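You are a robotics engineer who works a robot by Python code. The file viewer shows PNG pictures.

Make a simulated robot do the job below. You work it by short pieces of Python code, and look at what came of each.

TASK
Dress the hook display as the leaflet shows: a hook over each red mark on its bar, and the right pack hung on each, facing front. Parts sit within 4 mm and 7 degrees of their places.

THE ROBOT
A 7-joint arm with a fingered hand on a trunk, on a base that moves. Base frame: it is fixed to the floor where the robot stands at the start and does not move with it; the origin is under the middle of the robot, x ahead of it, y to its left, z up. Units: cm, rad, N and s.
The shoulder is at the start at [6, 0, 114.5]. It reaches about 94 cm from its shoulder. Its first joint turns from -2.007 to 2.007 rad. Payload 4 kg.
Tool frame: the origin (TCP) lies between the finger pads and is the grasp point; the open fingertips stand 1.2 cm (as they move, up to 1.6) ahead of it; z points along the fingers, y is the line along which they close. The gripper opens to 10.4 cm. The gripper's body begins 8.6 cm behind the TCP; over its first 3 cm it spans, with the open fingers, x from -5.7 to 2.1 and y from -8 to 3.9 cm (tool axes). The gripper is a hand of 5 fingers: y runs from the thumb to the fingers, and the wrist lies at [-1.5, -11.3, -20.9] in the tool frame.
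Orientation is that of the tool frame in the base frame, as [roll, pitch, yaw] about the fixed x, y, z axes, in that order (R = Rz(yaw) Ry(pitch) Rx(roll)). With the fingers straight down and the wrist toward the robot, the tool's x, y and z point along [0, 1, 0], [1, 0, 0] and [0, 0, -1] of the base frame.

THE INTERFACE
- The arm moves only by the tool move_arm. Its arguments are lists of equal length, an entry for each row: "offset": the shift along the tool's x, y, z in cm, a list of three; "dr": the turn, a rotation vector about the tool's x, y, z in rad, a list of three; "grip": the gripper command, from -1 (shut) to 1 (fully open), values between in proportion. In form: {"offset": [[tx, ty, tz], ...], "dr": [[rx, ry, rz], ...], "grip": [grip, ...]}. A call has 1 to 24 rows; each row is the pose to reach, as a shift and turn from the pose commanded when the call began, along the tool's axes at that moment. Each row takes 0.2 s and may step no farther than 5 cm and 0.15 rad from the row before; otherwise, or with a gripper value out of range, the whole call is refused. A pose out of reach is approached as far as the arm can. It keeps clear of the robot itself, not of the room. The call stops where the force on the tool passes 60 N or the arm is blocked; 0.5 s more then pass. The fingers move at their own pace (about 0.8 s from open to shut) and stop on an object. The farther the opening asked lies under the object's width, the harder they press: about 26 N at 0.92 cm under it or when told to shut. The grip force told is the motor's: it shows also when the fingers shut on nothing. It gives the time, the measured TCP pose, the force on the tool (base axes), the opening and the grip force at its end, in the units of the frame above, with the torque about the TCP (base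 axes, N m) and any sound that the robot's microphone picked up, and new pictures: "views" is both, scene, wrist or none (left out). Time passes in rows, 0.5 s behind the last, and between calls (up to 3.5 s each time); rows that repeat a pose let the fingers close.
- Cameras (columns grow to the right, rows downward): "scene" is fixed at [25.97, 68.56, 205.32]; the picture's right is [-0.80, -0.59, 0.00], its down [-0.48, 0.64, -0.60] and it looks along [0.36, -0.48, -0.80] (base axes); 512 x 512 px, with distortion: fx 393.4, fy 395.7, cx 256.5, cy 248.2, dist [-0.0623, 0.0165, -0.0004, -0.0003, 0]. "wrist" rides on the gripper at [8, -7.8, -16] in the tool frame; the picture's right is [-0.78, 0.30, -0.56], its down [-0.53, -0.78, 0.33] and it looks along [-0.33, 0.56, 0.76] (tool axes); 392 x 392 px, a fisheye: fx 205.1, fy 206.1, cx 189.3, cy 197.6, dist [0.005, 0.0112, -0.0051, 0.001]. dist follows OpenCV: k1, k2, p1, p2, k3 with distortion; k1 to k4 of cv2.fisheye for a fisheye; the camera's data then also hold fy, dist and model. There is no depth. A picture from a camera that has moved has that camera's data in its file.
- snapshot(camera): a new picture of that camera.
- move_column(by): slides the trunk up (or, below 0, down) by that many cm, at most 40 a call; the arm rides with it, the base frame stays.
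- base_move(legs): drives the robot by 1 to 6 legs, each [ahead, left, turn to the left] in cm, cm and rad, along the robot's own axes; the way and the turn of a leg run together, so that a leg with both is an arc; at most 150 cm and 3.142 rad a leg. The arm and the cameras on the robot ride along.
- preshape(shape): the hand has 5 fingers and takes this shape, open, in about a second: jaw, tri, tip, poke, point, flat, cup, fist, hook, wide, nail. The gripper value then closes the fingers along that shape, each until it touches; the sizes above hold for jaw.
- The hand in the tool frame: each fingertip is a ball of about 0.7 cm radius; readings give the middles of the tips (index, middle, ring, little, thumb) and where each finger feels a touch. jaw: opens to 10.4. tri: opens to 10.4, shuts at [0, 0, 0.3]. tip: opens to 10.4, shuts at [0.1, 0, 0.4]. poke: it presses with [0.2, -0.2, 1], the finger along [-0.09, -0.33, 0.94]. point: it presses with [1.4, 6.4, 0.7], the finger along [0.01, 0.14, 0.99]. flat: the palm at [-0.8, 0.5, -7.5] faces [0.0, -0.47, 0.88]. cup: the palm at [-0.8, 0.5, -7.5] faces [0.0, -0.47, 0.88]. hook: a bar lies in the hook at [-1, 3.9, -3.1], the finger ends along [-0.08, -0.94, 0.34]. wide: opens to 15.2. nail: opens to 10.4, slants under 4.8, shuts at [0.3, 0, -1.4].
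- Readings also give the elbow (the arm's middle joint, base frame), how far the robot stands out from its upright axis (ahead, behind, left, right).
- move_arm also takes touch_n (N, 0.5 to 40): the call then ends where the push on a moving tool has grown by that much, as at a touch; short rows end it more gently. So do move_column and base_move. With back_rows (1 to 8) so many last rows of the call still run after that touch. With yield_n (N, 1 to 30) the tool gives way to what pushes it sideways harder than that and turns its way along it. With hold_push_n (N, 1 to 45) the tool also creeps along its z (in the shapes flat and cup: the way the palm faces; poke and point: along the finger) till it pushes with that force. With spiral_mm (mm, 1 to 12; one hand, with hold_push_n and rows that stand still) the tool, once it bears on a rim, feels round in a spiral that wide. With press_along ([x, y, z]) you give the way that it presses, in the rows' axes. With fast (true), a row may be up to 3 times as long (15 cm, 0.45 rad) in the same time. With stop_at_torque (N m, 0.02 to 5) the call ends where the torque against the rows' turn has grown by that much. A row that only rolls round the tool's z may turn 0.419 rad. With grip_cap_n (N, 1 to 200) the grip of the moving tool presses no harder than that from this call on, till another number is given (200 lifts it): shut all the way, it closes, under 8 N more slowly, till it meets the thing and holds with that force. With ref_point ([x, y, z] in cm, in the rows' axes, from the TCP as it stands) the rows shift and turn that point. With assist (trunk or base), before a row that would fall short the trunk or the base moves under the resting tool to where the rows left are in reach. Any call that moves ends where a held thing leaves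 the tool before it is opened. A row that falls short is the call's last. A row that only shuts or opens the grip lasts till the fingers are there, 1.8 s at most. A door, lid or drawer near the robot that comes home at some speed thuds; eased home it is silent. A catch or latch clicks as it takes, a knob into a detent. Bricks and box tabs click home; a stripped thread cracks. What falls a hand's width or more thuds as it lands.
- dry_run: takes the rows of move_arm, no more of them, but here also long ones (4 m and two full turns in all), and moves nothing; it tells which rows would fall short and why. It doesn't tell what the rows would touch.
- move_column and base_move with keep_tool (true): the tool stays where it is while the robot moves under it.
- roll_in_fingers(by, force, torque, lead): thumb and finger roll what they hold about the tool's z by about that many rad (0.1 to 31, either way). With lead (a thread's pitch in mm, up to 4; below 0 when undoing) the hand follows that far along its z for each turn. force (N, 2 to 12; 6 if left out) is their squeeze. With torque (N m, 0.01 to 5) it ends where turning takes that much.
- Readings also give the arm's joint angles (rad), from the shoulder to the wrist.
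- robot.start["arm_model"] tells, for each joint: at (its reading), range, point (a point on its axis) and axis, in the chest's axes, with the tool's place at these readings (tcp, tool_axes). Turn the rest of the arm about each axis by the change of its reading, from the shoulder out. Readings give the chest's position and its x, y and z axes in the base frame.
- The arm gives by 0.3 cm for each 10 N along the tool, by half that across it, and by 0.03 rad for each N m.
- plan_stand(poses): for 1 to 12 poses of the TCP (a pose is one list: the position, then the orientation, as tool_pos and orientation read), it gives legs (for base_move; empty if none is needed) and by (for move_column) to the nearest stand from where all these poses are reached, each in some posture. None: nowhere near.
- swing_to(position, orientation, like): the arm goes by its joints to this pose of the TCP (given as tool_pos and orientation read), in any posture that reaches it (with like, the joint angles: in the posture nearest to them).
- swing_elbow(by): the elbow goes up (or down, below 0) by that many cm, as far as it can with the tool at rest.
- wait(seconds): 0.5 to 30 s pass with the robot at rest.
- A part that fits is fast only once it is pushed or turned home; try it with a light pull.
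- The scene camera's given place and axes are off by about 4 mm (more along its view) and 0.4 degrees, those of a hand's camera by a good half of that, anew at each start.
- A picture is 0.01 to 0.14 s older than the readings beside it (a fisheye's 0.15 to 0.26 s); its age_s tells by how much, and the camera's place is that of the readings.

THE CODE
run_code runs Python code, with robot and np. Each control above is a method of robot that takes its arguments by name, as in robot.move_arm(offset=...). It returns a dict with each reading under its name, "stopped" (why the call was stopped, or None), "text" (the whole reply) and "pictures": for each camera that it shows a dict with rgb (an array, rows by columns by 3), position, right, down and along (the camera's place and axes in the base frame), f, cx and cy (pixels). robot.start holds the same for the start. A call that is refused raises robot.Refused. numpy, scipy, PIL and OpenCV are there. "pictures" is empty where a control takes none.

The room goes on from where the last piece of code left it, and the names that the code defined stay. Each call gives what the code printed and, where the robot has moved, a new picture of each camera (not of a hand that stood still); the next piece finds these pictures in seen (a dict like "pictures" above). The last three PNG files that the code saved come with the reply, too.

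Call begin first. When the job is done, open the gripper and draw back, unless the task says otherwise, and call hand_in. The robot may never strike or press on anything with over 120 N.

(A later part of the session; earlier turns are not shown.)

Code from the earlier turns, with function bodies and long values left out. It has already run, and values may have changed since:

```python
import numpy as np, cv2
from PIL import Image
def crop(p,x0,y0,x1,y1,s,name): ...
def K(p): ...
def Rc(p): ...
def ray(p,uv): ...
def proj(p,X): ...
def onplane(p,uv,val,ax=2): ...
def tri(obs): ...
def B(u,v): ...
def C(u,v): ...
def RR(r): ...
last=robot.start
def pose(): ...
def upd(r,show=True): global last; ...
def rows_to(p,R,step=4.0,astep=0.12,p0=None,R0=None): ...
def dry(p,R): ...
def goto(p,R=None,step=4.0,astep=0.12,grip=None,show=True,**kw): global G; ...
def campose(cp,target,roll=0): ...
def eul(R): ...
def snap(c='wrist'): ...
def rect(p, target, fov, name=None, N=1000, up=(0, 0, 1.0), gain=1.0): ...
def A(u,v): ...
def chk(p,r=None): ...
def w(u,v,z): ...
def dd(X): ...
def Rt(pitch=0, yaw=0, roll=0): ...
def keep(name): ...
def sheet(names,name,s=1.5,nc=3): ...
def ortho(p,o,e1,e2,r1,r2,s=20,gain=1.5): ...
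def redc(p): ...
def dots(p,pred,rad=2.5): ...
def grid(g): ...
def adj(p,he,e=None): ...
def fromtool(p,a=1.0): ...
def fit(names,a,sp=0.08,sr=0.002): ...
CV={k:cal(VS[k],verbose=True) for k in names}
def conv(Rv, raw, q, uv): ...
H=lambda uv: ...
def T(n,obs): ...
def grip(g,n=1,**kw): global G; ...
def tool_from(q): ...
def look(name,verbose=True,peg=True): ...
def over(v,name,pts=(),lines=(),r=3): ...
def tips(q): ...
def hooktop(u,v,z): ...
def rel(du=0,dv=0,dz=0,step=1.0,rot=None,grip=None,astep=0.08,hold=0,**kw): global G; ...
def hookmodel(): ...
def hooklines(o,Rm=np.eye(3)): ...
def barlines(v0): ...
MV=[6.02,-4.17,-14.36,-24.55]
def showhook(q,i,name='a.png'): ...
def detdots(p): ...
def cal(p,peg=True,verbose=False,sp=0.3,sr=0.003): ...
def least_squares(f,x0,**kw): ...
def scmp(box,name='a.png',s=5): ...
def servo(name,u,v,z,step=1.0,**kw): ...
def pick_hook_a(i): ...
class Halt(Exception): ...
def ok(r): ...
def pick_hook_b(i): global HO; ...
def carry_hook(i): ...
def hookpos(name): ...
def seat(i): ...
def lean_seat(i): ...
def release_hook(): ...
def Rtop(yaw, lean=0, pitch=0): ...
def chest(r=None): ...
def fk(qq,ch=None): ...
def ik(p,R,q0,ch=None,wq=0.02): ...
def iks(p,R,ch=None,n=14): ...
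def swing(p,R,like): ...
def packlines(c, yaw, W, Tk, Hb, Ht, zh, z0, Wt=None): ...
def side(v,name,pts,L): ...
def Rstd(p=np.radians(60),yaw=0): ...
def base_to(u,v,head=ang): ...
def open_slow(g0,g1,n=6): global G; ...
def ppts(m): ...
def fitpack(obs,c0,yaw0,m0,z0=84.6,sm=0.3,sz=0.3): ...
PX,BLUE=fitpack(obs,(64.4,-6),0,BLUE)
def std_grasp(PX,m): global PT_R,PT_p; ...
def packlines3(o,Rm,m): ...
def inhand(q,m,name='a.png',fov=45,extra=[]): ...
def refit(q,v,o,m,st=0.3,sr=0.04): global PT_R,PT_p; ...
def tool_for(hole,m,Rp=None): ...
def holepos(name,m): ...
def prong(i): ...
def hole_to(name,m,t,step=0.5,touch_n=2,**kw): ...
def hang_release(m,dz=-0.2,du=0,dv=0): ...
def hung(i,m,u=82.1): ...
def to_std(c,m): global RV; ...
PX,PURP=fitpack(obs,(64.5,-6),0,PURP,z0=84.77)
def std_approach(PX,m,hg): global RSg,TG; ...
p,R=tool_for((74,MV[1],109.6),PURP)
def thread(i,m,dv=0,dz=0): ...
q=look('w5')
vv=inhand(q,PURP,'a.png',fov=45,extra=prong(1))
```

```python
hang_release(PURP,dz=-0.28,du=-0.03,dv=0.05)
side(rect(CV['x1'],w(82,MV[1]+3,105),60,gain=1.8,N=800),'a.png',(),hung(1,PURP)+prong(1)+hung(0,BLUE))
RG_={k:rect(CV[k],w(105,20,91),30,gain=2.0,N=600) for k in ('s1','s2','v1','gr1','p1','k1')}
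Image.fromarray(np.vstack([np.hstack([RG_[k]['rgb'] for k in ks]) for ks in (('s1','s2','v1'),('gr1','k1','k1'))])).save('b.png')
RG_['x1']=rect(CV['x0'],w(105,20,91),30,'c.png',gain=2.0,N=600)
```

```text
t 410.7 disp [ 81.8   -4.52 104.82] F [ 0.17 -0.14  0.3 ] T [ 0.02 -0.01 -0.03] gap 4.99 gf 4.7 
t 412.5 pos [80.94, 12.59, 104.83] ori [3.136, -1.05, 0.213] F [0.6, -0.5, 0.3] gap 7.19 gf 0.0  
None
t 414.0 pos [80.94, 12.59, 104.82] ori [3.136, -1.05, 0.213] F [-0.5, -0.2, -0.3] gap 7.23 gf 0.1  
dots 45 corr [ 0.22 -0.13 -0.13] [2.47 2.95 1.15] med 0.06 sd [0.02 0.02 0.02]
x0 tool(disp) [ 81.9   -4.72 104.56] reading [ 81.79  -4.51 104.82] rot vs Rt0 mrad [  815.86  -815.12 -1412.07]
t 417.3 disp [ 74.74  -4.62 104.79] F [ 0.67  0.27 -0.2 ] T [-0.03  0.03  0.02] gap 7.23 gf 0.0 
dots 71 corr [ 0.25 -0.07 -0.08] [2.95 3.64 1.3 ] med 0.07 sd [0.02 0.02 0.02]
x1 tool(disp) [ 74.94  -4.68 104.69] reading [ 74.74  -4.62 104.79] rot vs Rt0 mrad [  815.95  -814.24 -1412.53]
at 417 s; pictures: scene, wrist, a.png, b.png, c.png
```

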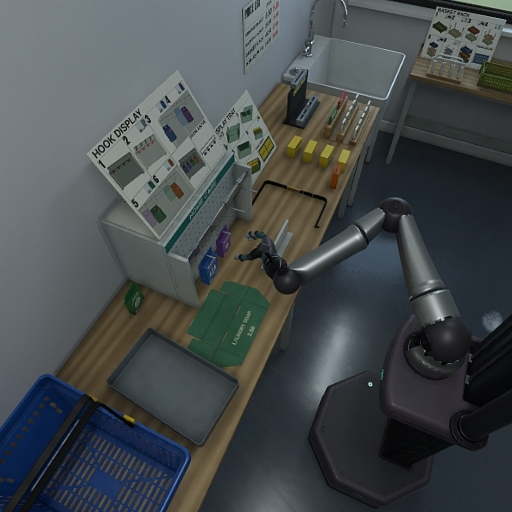

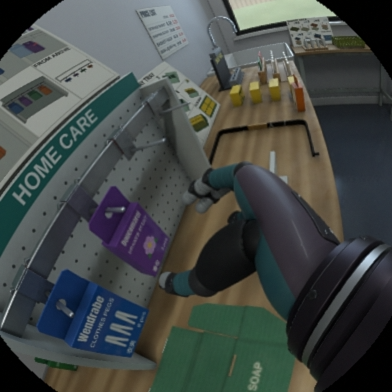

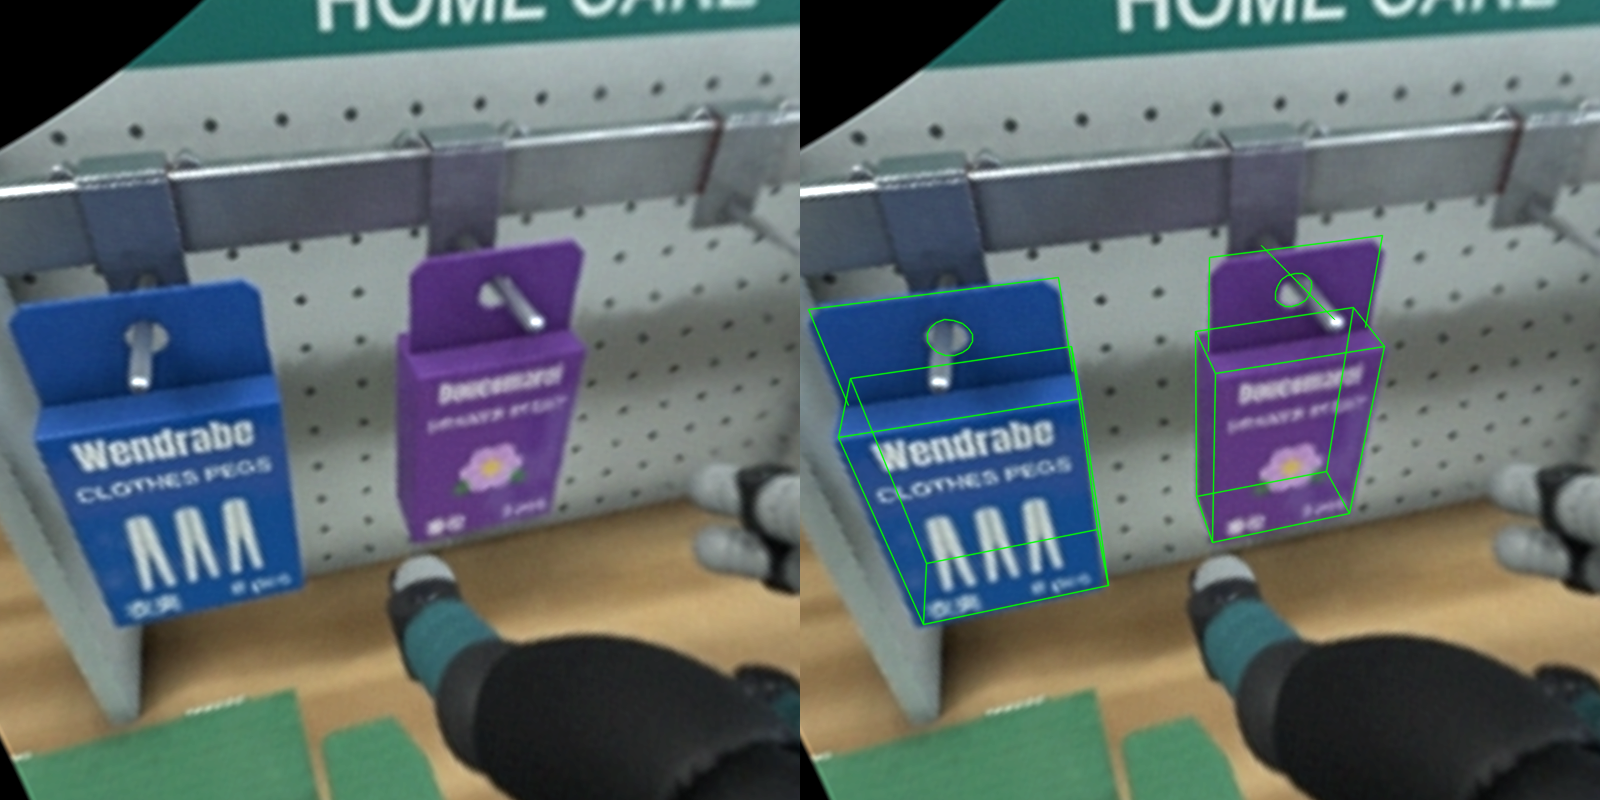

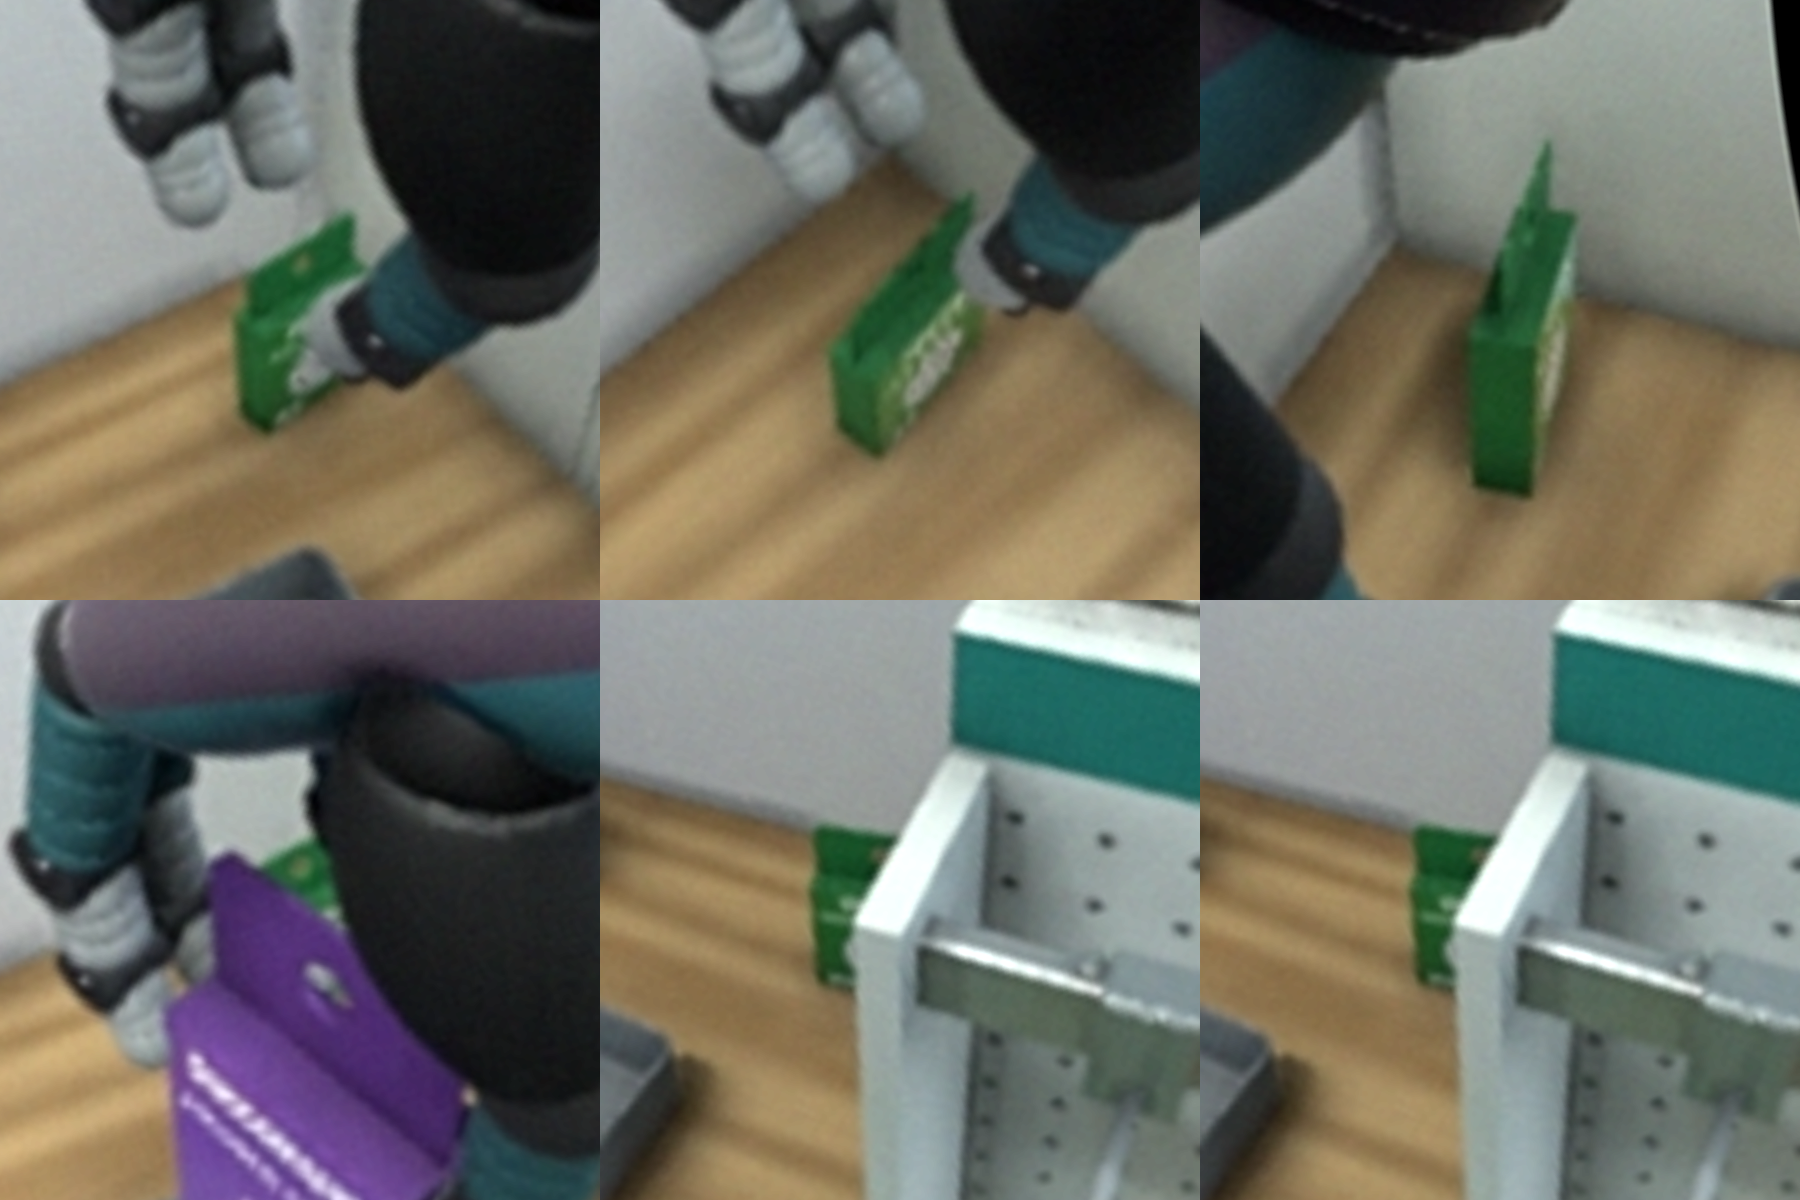

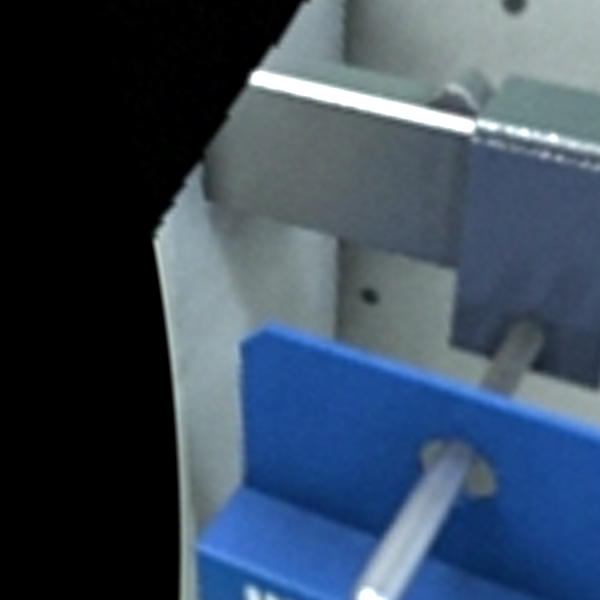

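```python
GREEN=dict(W=7.0,Tk=2.2,Hb=7.6,Ht=10.9,zh=9.4,Wt=6.7)
obs=[(RG_['s1'],dict(hole=(303,264),tabL=(246,272),tabR=(352,210),topBL=(235,315),botFL=(268,436),botBL=(240,413))),
     (RG_['s2'],dict(tabR=(374,190),topBL=(229,349),topFL=(277,381),botFL=(279,460),botBL=(238,428))),
     (RG_['v1'],dict(tabR=(349,137),topBL=(271,322),topFL=(337,331),topFR=(377,214),botFL=(332,497),botBL=(274,488)))]
GX,GREEN=fitpack(obs,(105,20),0.2,GREEN,z0=85.3,sm=0.4)
for k,uv in (('s1',(430,355)),('s1',(590,515)),('s2',(295,160)),('s2',(590,410)),('v1',(200,245)),('v1',(595,355))): print(k,dd(onplane(RG_[k],uv,85.3)))
Image.fromarray(np.hstack([over(RG_[k],None,(),packlines(GX[:2],GX[3],z0=GX[2],**GREEN)) for k in ('s1','s2','v1')])).save('a.png')
```

```text
centre [103.8   20.64  85.49] yaw deg 7.8 {'W': 6.42, 'Tk': 2.12, 'Hb': 7.93, 'Ht': 10.83, 'zh': 9.29, 'Wt': 6.7} res px 10.4
s1 [102.1   13.34  85.3 ]
s1 [89.7  13.44 85.3 ]
s2 [112.81  12.86  85.3 ]
s2 [95.15 12.72 85.3 ]
v1 [112.87  12.33  85.3 ]
v1 [94.99 12.82 85.3 ]
at 417 s; pictures: a.png
```

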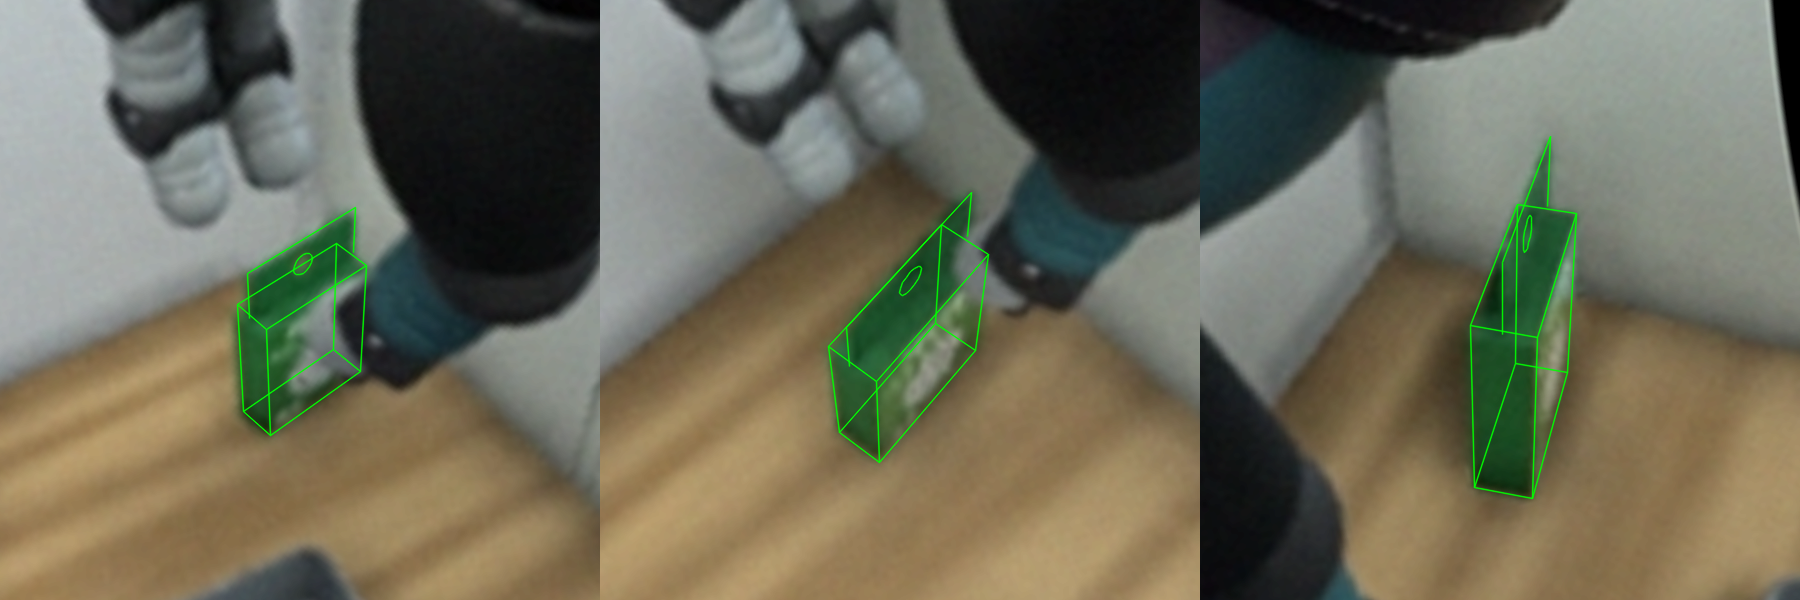

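```python
ok(goto(w(62,-8,106),Rstd(np.radians(50)))); ok(goto(w(61,-7,108),Rtop(0,np.radians(15)))); print(last['joint angles'])
ok(goto(w(56,8,125),Rt(0.1,0.1))); print(last['joint angles'])
ok(base_to(27,39))
if abs(last['joint angles'][4])>1.2:
    x,e=ik(w(76,34,124),Rt(0,0.2),[0.2,0.5,0.3,1.5,0.3,0.5,-0.6]); r=swing(w(76,34,124),Rt(0,0.2),x)
RGr=Rtop(GX[3],np.radians(-10))
grip(0.0,grip_cap_n=6)
ok(goto(w(92,30,114),RGr)); print(last['joint angles'],dd(last['elbow']))
ok(goto(w(102,24,106),RGr,step=2,touch_n=4)); q=look('v0',peg=False); print(last['joint angles'],dd(last['elbow']))
side(rect(q,w(GX[0],GX[1],92),45,gain=2,N=800),'a.png',tips(q),packlines(GX[:2],GX[3],z0=GX[2],**GREEN))
```

```text
t 418.7 pos [62.32, 5.28, 105.99] ori [3.142, -0.872, 0.211] F [0.4, 0.0, -0.2] gap 7.23 gf 0.0  
t 422.0 pos [61.12, 5.57, 107.96] ori [-3.139, -0.264, 1.784] F [0.3, -0.3, 0.2] gap 7.23 gf 0.0  
[1.513, 1.18, 1.593, 1.813, 1.99, -0.812, -2.772]
t 423.8 pos [53.15, 19.35, 124.86] ori [3.036, 0.002, 1.879] F [-0.4, -0.1, 0.1] gap 7.23 gf 0.0  
[1.564, 0.728, 2.079, 1.936, 2.087, -0.977, -2.484]
t 426.5 pos [65.33, 53.42, 125.01] ori [3.041, 0.002, 1.867] F [-0.1, 0.6, 0.5] gap 7.23 gf 0.2  
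base [27.26 38.77] 0.205 tool [ 75.01  38.67 125.01]
t 433.8 pos [67.36, 49.08, 124.04] ori [3.141, -0.001, 1.984] F [0.9, -0.2, 0.5] gap 7.06 gf 0.1  
t 434.8 pos [67.36, 49.08, 124.04] ori [3.141, -0.001, 1.984] F [0.7, 0.7, 0.3] gap 5.31 gf 0.2  
t 436.4 pos [83.6, 48.43, 113.91] ori [-3.136, 0.174, 1.914] F [-1.1, 0.3, -0.7] gap 5.27 gf 0.1  
[0.201, 0.461, 0.035, 1.506, 0.082, 0.517, -0.429] [ 48.53  36.06 148.44]
t 443.2 pos [95.0, 44.71, 106.2] ori [3.141, 0.176, 1.916] F [-0.5, -0.1, 0.3] gap 5.27 gf 0.0  
v0 tool(disp) [102.13  23.96 106.14] reading [102.22  23.98 106.2 ] rot vs Rt0 mrad [-175.48  -12.77  134.57]
[0.279, 0.86, 0.068, 1.087, 0.098, 0.534, -0.518] [ 58.46  31.8  140.03]
at 443 s; pictures: scene, wrist, a.png
```

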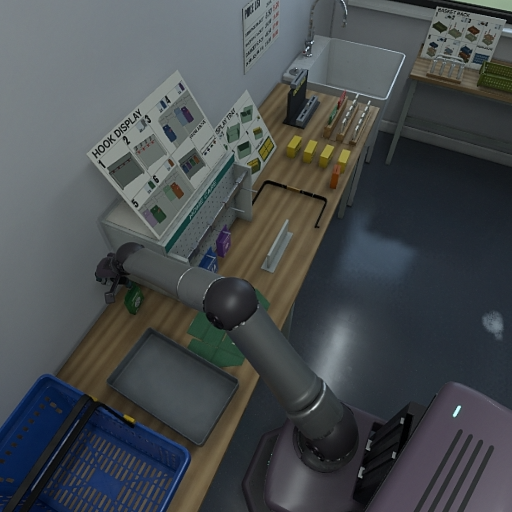

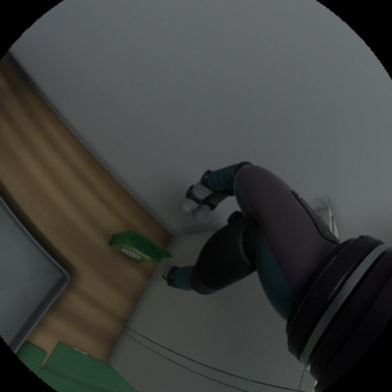

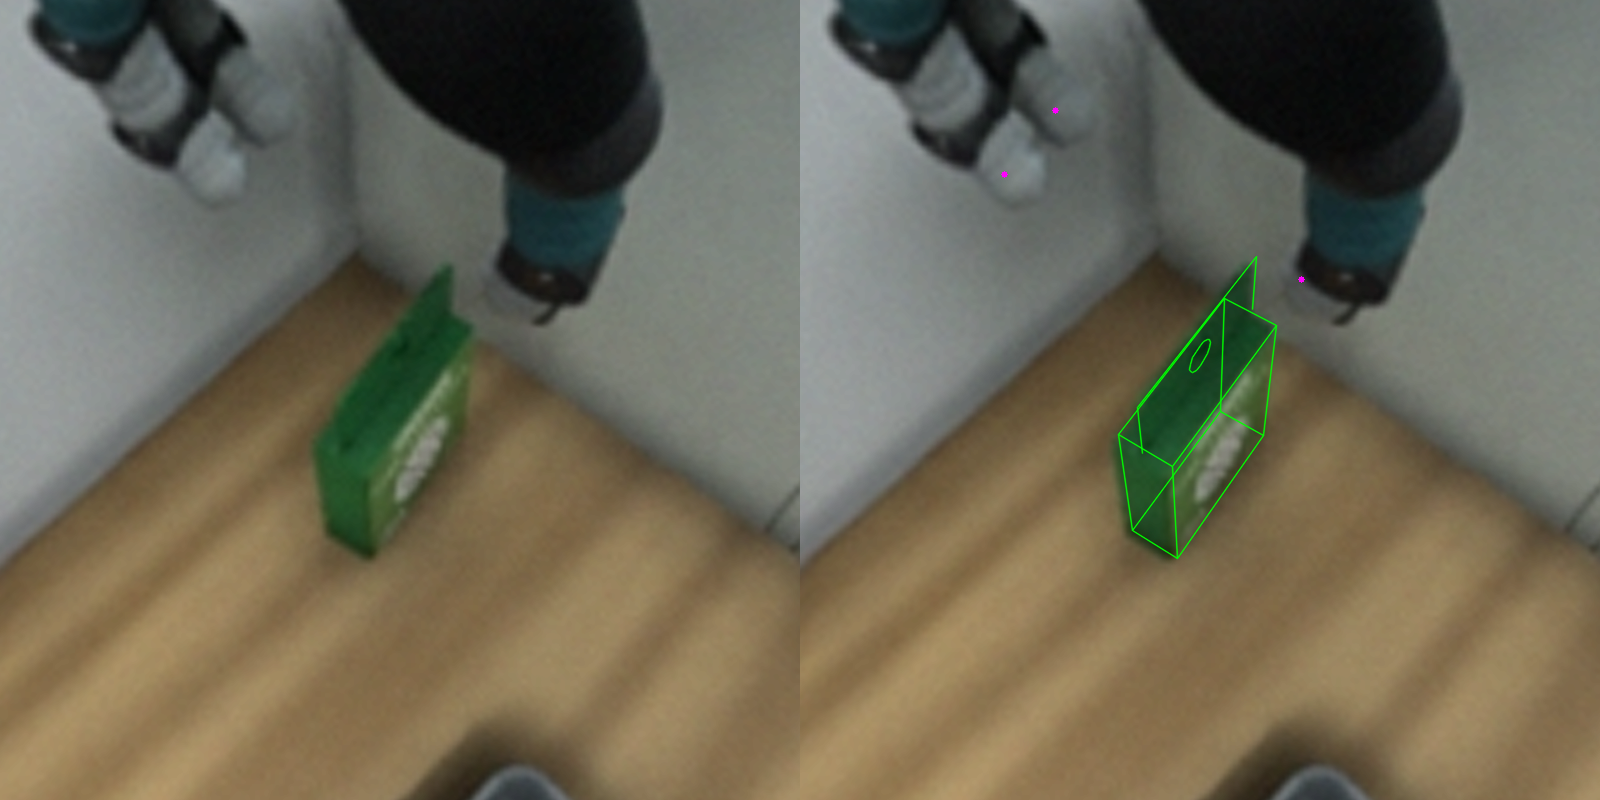

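```python
va=rect(q,w(GX[0],GX[1],92),45,gain=2,N=800)
ok(servo('v0',104.0,20.95,99,R=RGr,touch_n=3)); q=look('v1',peg=False)
vb=rect(q,w(GX[0],GX[1],92),45,gain=2,N=800)
side(vb,'a.png',tips(q),packlines(GX[:2],GX[3],z0=GX[2],**GREEN))
```

```text
t 446.9 disp [104.13  20.88  99.13] F [-0.02  1.33 -0.4 ] T [-0.01  0.02  0.  ] gap 5.27 gf 0.2 
v1 tool(disp) [104.05  20.87  99.09] reading [104.13  20.88  99.13] rot vs Rt0 mrad [-175.67  -11.73  135.06]
at 447 s; pictures: scene, wrist, a.png
```

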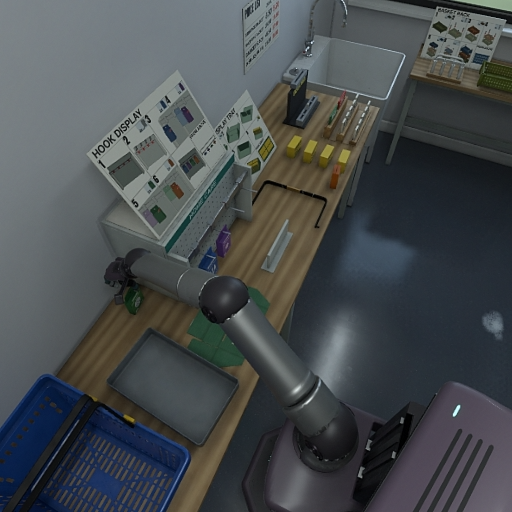

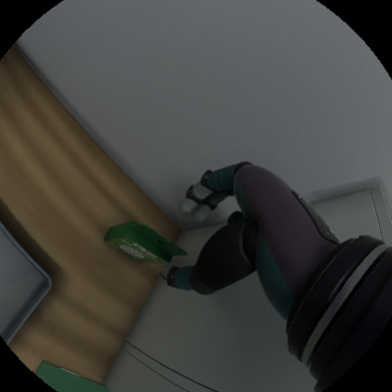

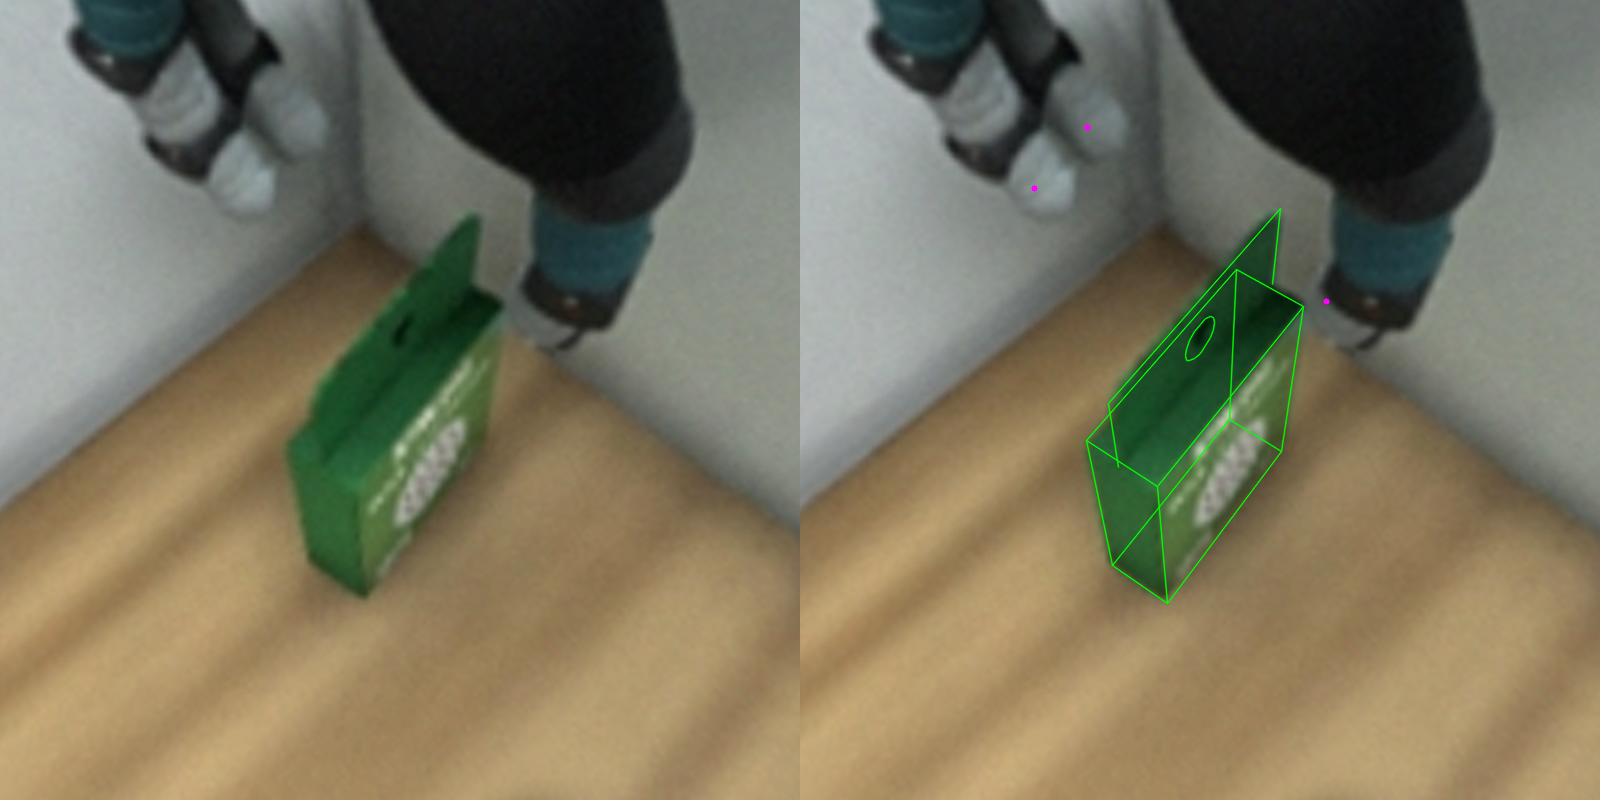

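```python
ok(servo('v1',104.12,20.85,92.2,R=RGr,touch_n=2.5)); q=look('v2',peg=False); print(last.get('touch'))
side(rect(q,w(GX[0],GX[1],92),50,gain=2.2,N=800),'a.png',tips(q),packlines(GX[:2],GX[3],z0=GX[2],**GREEN))
assert last.get('touch') is None
r=grip(-1,grip_cap_n=5); print(r.get('touch'),r['fingertips'])
q=look('v3',peg=False)
side(rect(q,w(GX[0],GX[1],92),50,gain=2.2,N=800),'b.png',tips(q),packlines(GX[:2],GX[3],z0=GX[2],**GREEN))
```

```text
t 450.8 disp [104.11  20.96  92.33] F [ 0.06 -0.22  1.3 ] T [-0.04 -0.02 -0.01] gap 5.21 gf 0.1 stopped in row 7: the force on the tool changed by as much as was asked; the commanded pose now lies on the row's line, as far along as the tool got
Traceback (most recent call last):
  File "code76", line 2, in <module>
    ok(servo('v1',104.12,20.85,92.2,R=RGr,touch_n=2.5)); q=look('v2',peg=False); print(last.get('touch'))
    ~~^^^^^^^^^^^^^^^^^^^^^^^^^^^^^^^^^^^^^^^^^^^^^^^^^
  File "code30", line 4, in ok
    if r['stopped']: raise Halt(r['stopped'])
                     ^^^^^^^^^^^^^^^^^^^^^^^^
Halt: stopped in row 7: the force on the tool changed by as much as was asked; the commanded pose now lies on the row's line, as far along as the tool got
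at 451 s; pictures: scene, wrist
```

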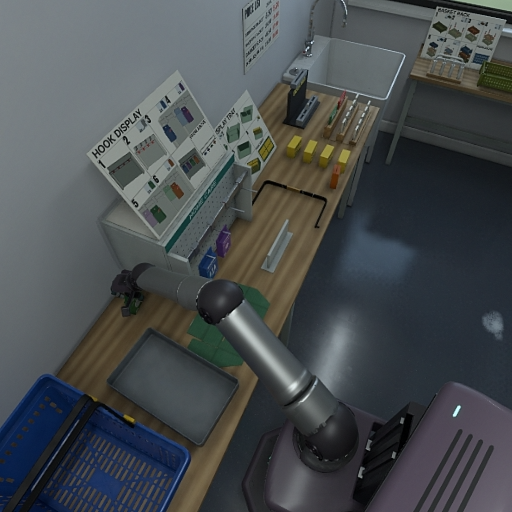

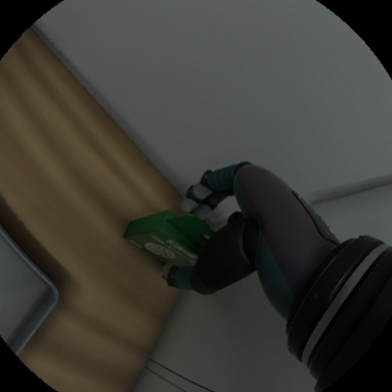

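```python
print(last['text'])
q=look('v2',peg=False)
side(rect(q,w(GX[0],GX[1],92),50,gain=2.4,N=800),'a.png',tips(q),packlines(GX[:2],GX[3],z0=GX[2],**GREEN))
```

```text
time_s: 450.8
tool_pos: [97.48, 42.15, 92.33]
orientation: [3.141, 0.178, 1.916]
ft_force: [0.1, -0.2, 1.3]
ft_torque: [-0.03, -0.03, -0.01]
finger_gap: 5.21
grip_force: 0.1
shape: tri
fingertips: [[0.88, 3.34, 0.43], [-0.93, 3.27, 0.34], [-2.49, -0.72, -5.49], [-3.67, -0.75, -6.27], [0.03, -3.39, 0.32]]
touch: [-, -, [-2.62, 0.33, -3.09], -, -]
joint angles: [0.34, 1.148, 0.122, 0.976, 0.099, 0.367, -0.607]
elbow: [56.2, 40.96, 131.47]
joints allow a turn about the tool's z of: [1.745, -0.698]
trunk travel left (down, up): [-75.2, 23.8]
robot x, y, heading: [18.61, 43.62, 0.205]
stands out: [83.8, 27.6, 27.6, 27.6]
chest position: [18.6, 43.96, 117.3]
chest axes: [[0.9792, 0.2031, -0.0021], [-0.2031, 0.9792, 0.0], [0.0021, 0.0005, 1.0]]
stopped in row 7: the force on the tool changed by as much as was asked; the commanded pose now lies on the row's line, as far along as the tool got
v2 tool(disp) [104.05  20.89  92.24] reading [104.11  20.96  92.33] rot vs Rt0 mrad [-177.02  -13.31  134.94]
at 451 s; pictures: a.png
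```

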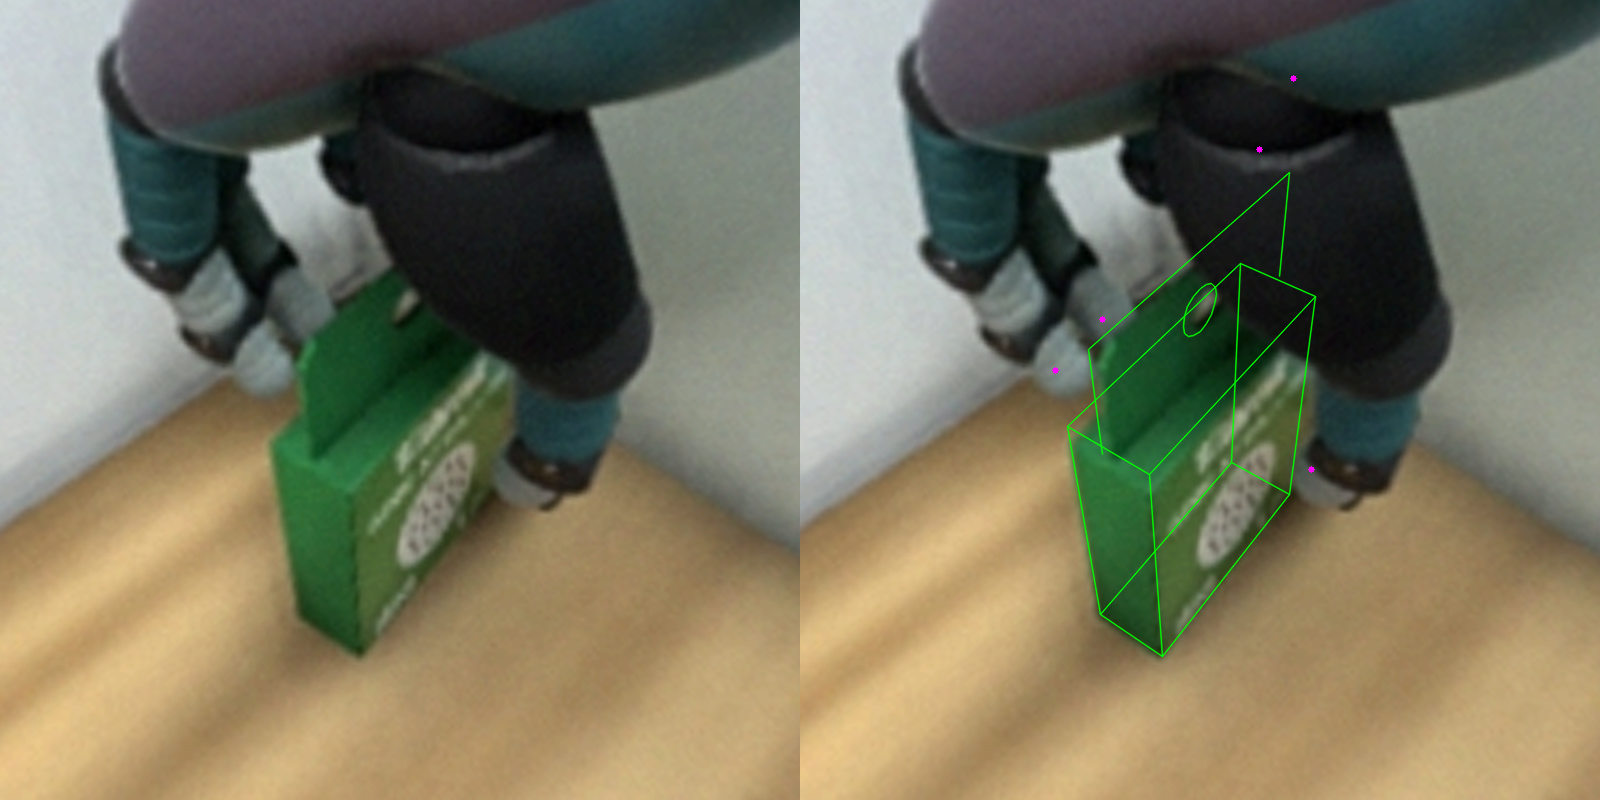

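```python
r=rel(0,-0.1,0.35,step=0.12,hold=2); print(r.get('touch'))
r=grip(-1,grip_cap_n=5); print(r.get('touch'),r['fingertips'])
q=look('v3',peg=False)
side(rect(q,w(GX[0],GX[1],92),50,gain=2.4,N=800),'b.png',tips(q),packlines(GX[:2],GX[3],z0=GX[2],**GREEN))
```

```text
t 452.1 disp [104.03  20.8   92.66] F [-0.2   0.04  0.9 ] T [ 0.02  0.01 -0.01] gap 5.21 gf 0.0 
None
t 454.2 pos [97.44, 41.95, 92.65] ori [3.141, 0.176, 1.916] F [0.3, -0.9, 0.2] gap 1.5 gf 4.9  
[[0.82, 0.98, 0.44], [-0.86, 0.88, 0.47], None, None, [0.03, -1.22, 0.23]] [[0.82, 1.58, 0.46], [-0.83, 1.36, 0.46], [-2.58, -0.69, -5.78], [-3.59, -0.82, -6.37], [-0.09, -1.77, 0.26]]
v3 tool(disp) [103.97  20.73  92.59] reading [104.03  20.77  92.65] rot vs Rt0 mrad [-176.4   -13.    134.51]
at 454 s; pictures: scene, wrist, b.png
```

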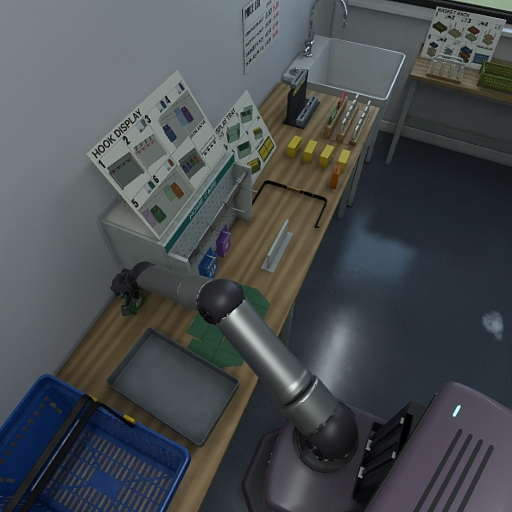

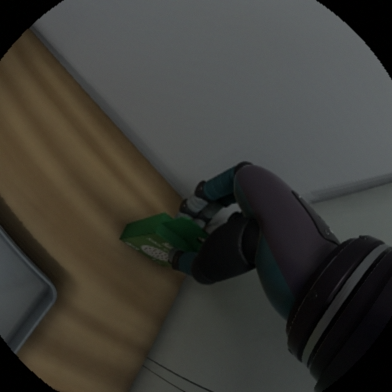

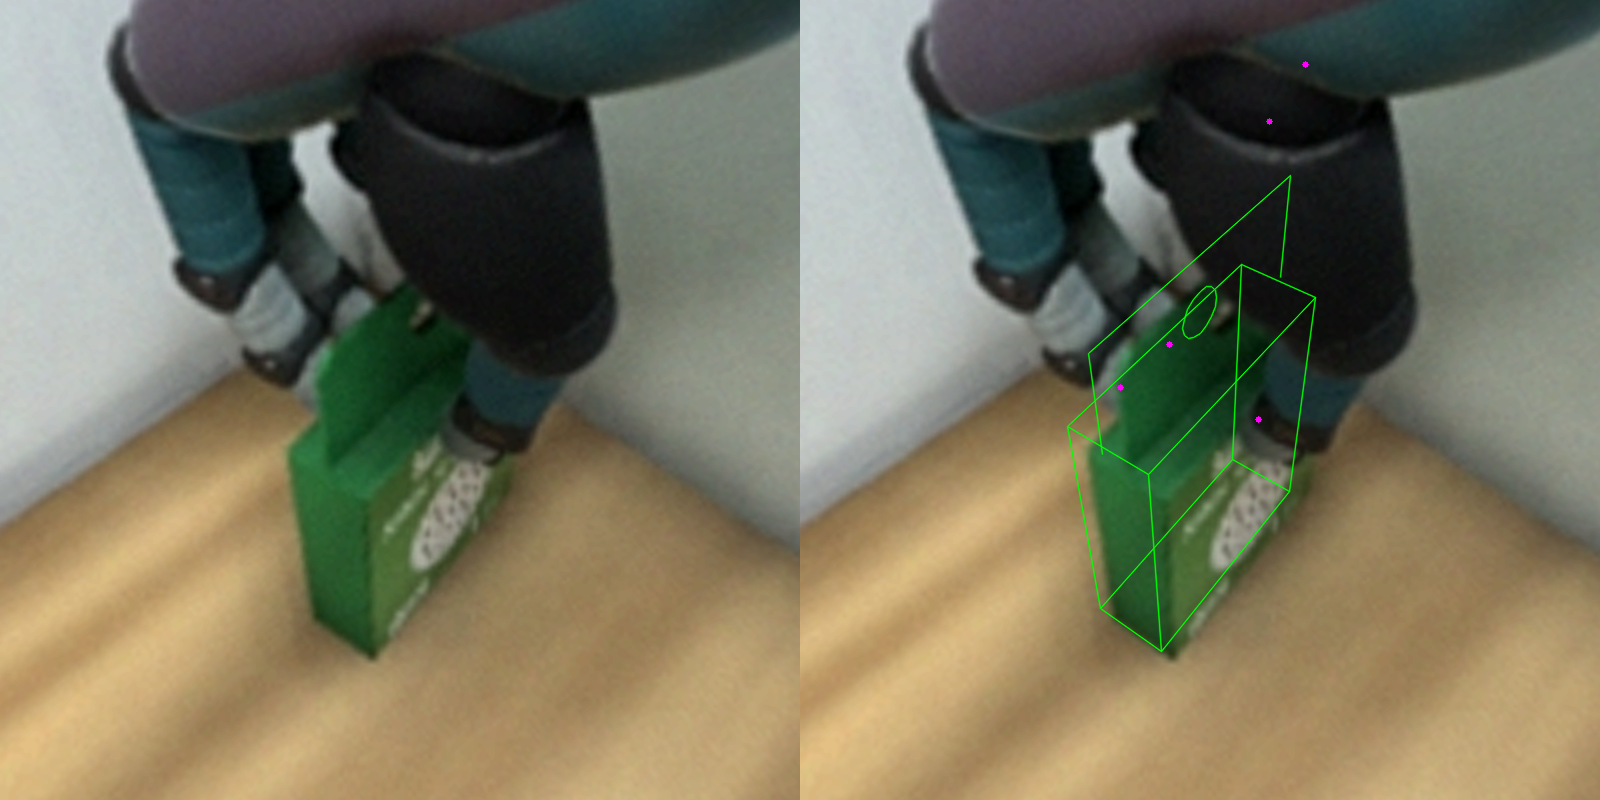

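```python
r=rel(0,0,0,grip_cap_n=9,hold=2); print(r['touch'])
ok(rel(0,0.3,1.5,step=0.5,touch_n=5)); print(last['touch']); q1=look('v4',peg=False)
assert sum(t is not None for t in last['touch'])>=3
ok(rel(-1,4,9,step=1.5,touch_n=5)); print(last['touch'])
RP=Rtop(0,np.radians(-10))
ok(goto(w(94,30,110),RP,step=3,astep=0.08))
ok(goto(w(82,35,113),RP,step=3,astep=0.08)); print(last['touch'])
ok(base_to(8,8))
ok(goto(w(64.5,-6,104),RP,step=3)); ok(goto(w(64.5,-6,95),RP,step=2,touch_n=3)); print(last['joint angles'],last['touch'])
q=look('t0'); p=dd(tool_from(q)[0]); v=rect(q,tool_from(q)[0],55,gain=1.7,N=800)
side(v,'a.png',tips(q),packlines((p[0]-0.45,p[1]),0,z0=p[2]-7.3,**GREEN))
```

```text
t 454.9 disp [104.02  20.77  92.63] F [ 1.47 -0.31 -0.5 ] T [-0.   -0.01 -0.02] gap 1.49 gf 9.4 
[[1.01, 0.99, 0.37], [-0.81, 0.91, 0.32], None, None, [0.03, -1.18, 0.25]]
t 456.2 disp [104.25  21.08  94.15] F [ 0.52 -0.93  0.6 ] T [ 0.    0.   -0.03] gap 1.49 gf 8.5 
[[0.92, 0.91, 0.42], [-0.89, 0.96, 0.46], None, None, [-0.01, -1.31, 0.28]]
v4 tool(disp) [104.08  21.02  94.06] reading [104.25  21.08  94.15] rot vs Rt0 mrad [-175.88  -13.37  134.54]
t 460.7 disp [103.    25.07 103.04] F [ 0.18  0.37 -0.2 ] T [ 0.02 -0.    0.01] gap 1.51 gf 9.5 
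[[0.85, 0.88, 0.33], [-0.83, 0.92, 0.36], None, None, [-0.04, -1.37, 0.36]]
t 462.3 pos [85.72, 48.78, 109.8] ori [3.139, 0.174, 1.786] F [-0.5, 0.4, -0.1] gap 1.56 gf 9.1  
t 464.0 pos [73.03, 51.3, 113.01] ori [3.134, 0.173, 1.774] F [-0.6, -0.1, -0.7] gap 1.57 gf 9.0  
[[0.84, 0.93, 0.42], [-0.78, 0.75, 0.45], None, None, [0.18, -1.3, 0.3]]
t 466.6 pos [60.6, 17.05, 113.07] ori [3.137, 0.172, 1.77] F [-0.1, 1.5, 0.6] gap 1.33 gf 9.1  
base [7.86 8.48] 0.203 tool [ 62.82   4.08 113.07]
t 468.2 pos [64.29, 7.66, 104.19] ori [3.139, 0.174, 1.782] F [0.3, -0.4, 0.8] gap 1.48 gf 9.0  
t 472.4 pos [64.15, 7.44, 94.88] ori [3.141, 0.174, 1.783] F [-0.2, -0.5, -0.8] gap 1.54 gf 9.1  
[0.405, 0.661, 0.131, 1.894, 0.117, -0.075, -0.517] [[0.93, 0.95, 0.35], [-0.85, 0.93, 0.41], None, None, [-0.08, -1.34, 0.31]]
dots 79 corr [ 0.13  0.1  -0.1 ] [-0.82  1.35 -3.16] med 0.05 sd [0.03 0.04 0.05]
t0 tool(disp) [64.28 -6.02 94.72] reading [64.3  -6.06 94.88] rot vs Rt0 mrad [-173.83    1.27   -1.84]
at 472 s; pictures: scene, wrist, a.png
```

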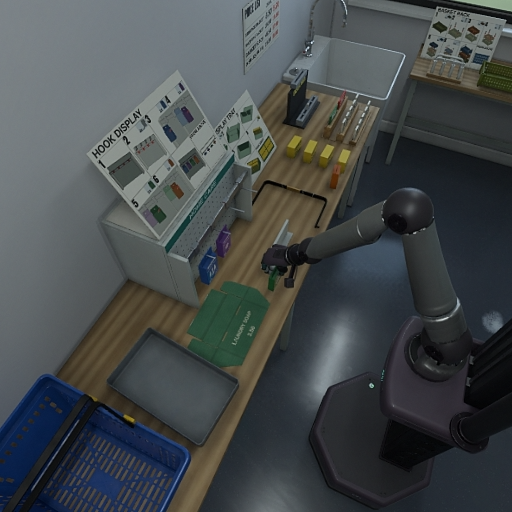

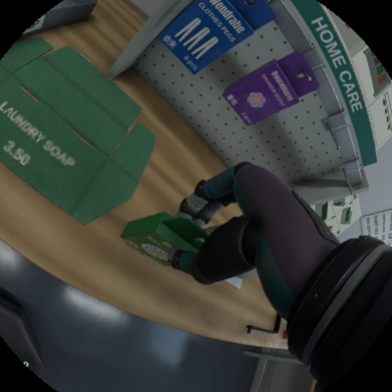

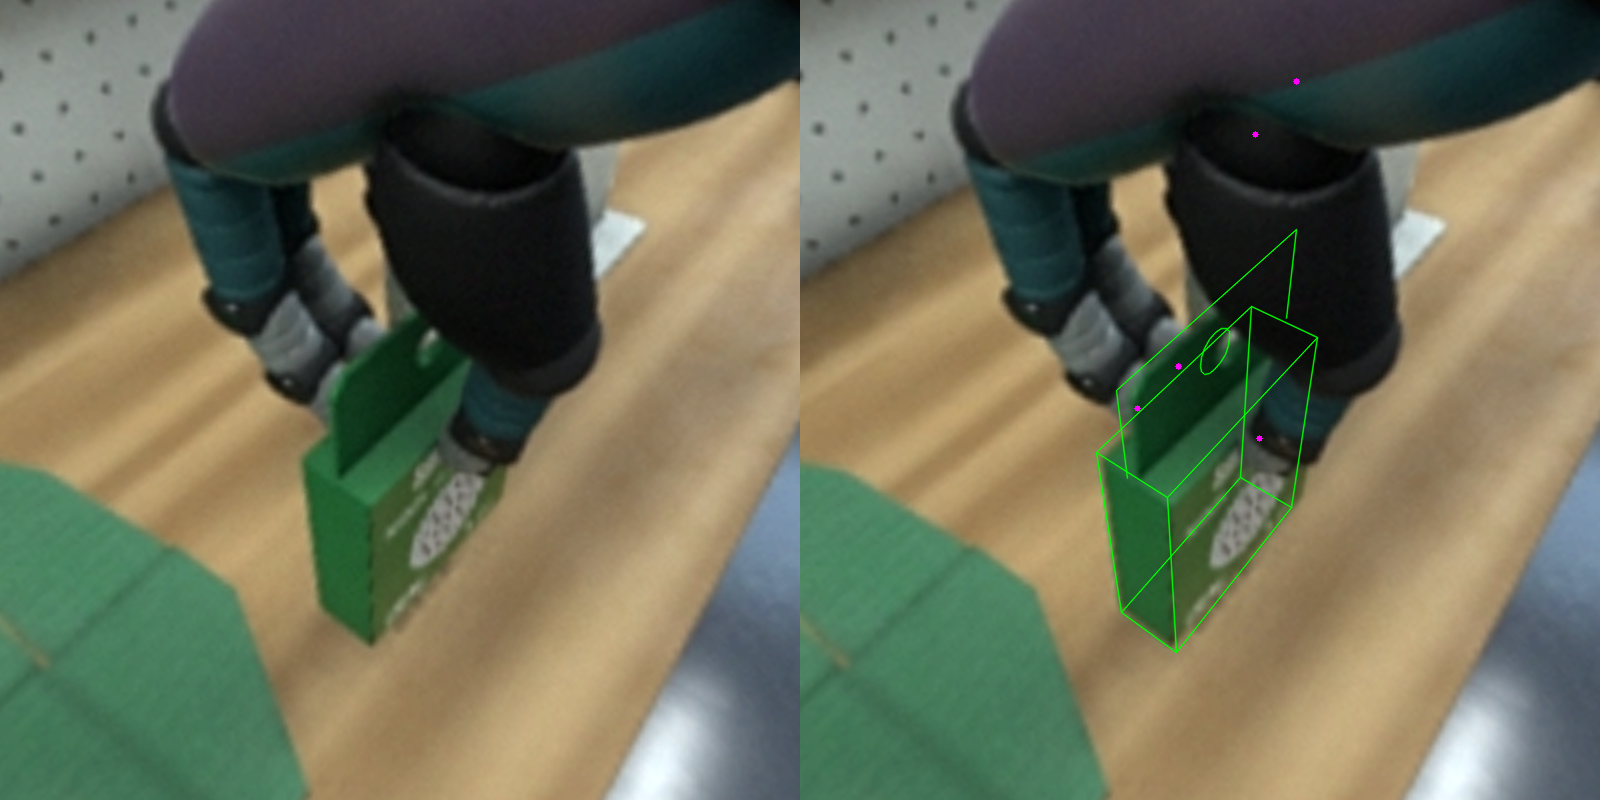

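```python
ok(rel(0.3,0,-1.6,step=0.5,rot=(0,0.035,0),touch_n=2.5))
r=rel(0,0,-1.8,step=0.1,touch_n=2.2)
r=upd(robot.wait(seconds=0.6)); print(dd(r['ft_force']),r['touch'])
q=look('t1'); p=dd(tool_from(q)[0]); v=rect(q,tool_from(q)[0],55,gain=1.7,N=800)
side(v,'a.png',tips(q),packlines((p[0]-0.55,p[1]),0,z0=84.75,**GREEN))
```

```text
t 473.7 disp [64.65 -6.17 93.29] F [-0.25  0.26 -1.  ] T [-0.02 -0.02 -0.02] gap 1.54 gf 8.2 
t 476.1 disp [64.81 -6.25 92.45] F [-0.12 -0.59  0.  ] T [ 0.04 -0.02  0.01] gap 1.58 gf 8.7 stopped in row 10: the force on the tool changed by as much as was asked; the commanded pose now lies on the row's line, as far along as the tool got
t 476.7 pos [64.69, 7.34, 92.45] ori [-3.106, 0.175, 1.79] F [-0.6, -0.2, 0.2] gap 1.58 gf 8.6  
[-0.63 -0.07  0.2 ] [[0.94, 0.9, 0.43], [-0.74, 0.8, 0.37], None, None, [-0.05, -1.24, 0.27]]
dots 85 corr [ 0.12  0.29 -0.29] [-1.96  3.52 -3.34] med 0.05 sd [0.02 0.03 0.04]
t1 tool(disp) [64.76 -6.04 92.14] reading [64.8  -6.27 92.45] rot vs Rt0 mrad [-178.22   39.01    3.1 ]
at 477 s; pictures: scene, wrist, a.png
```

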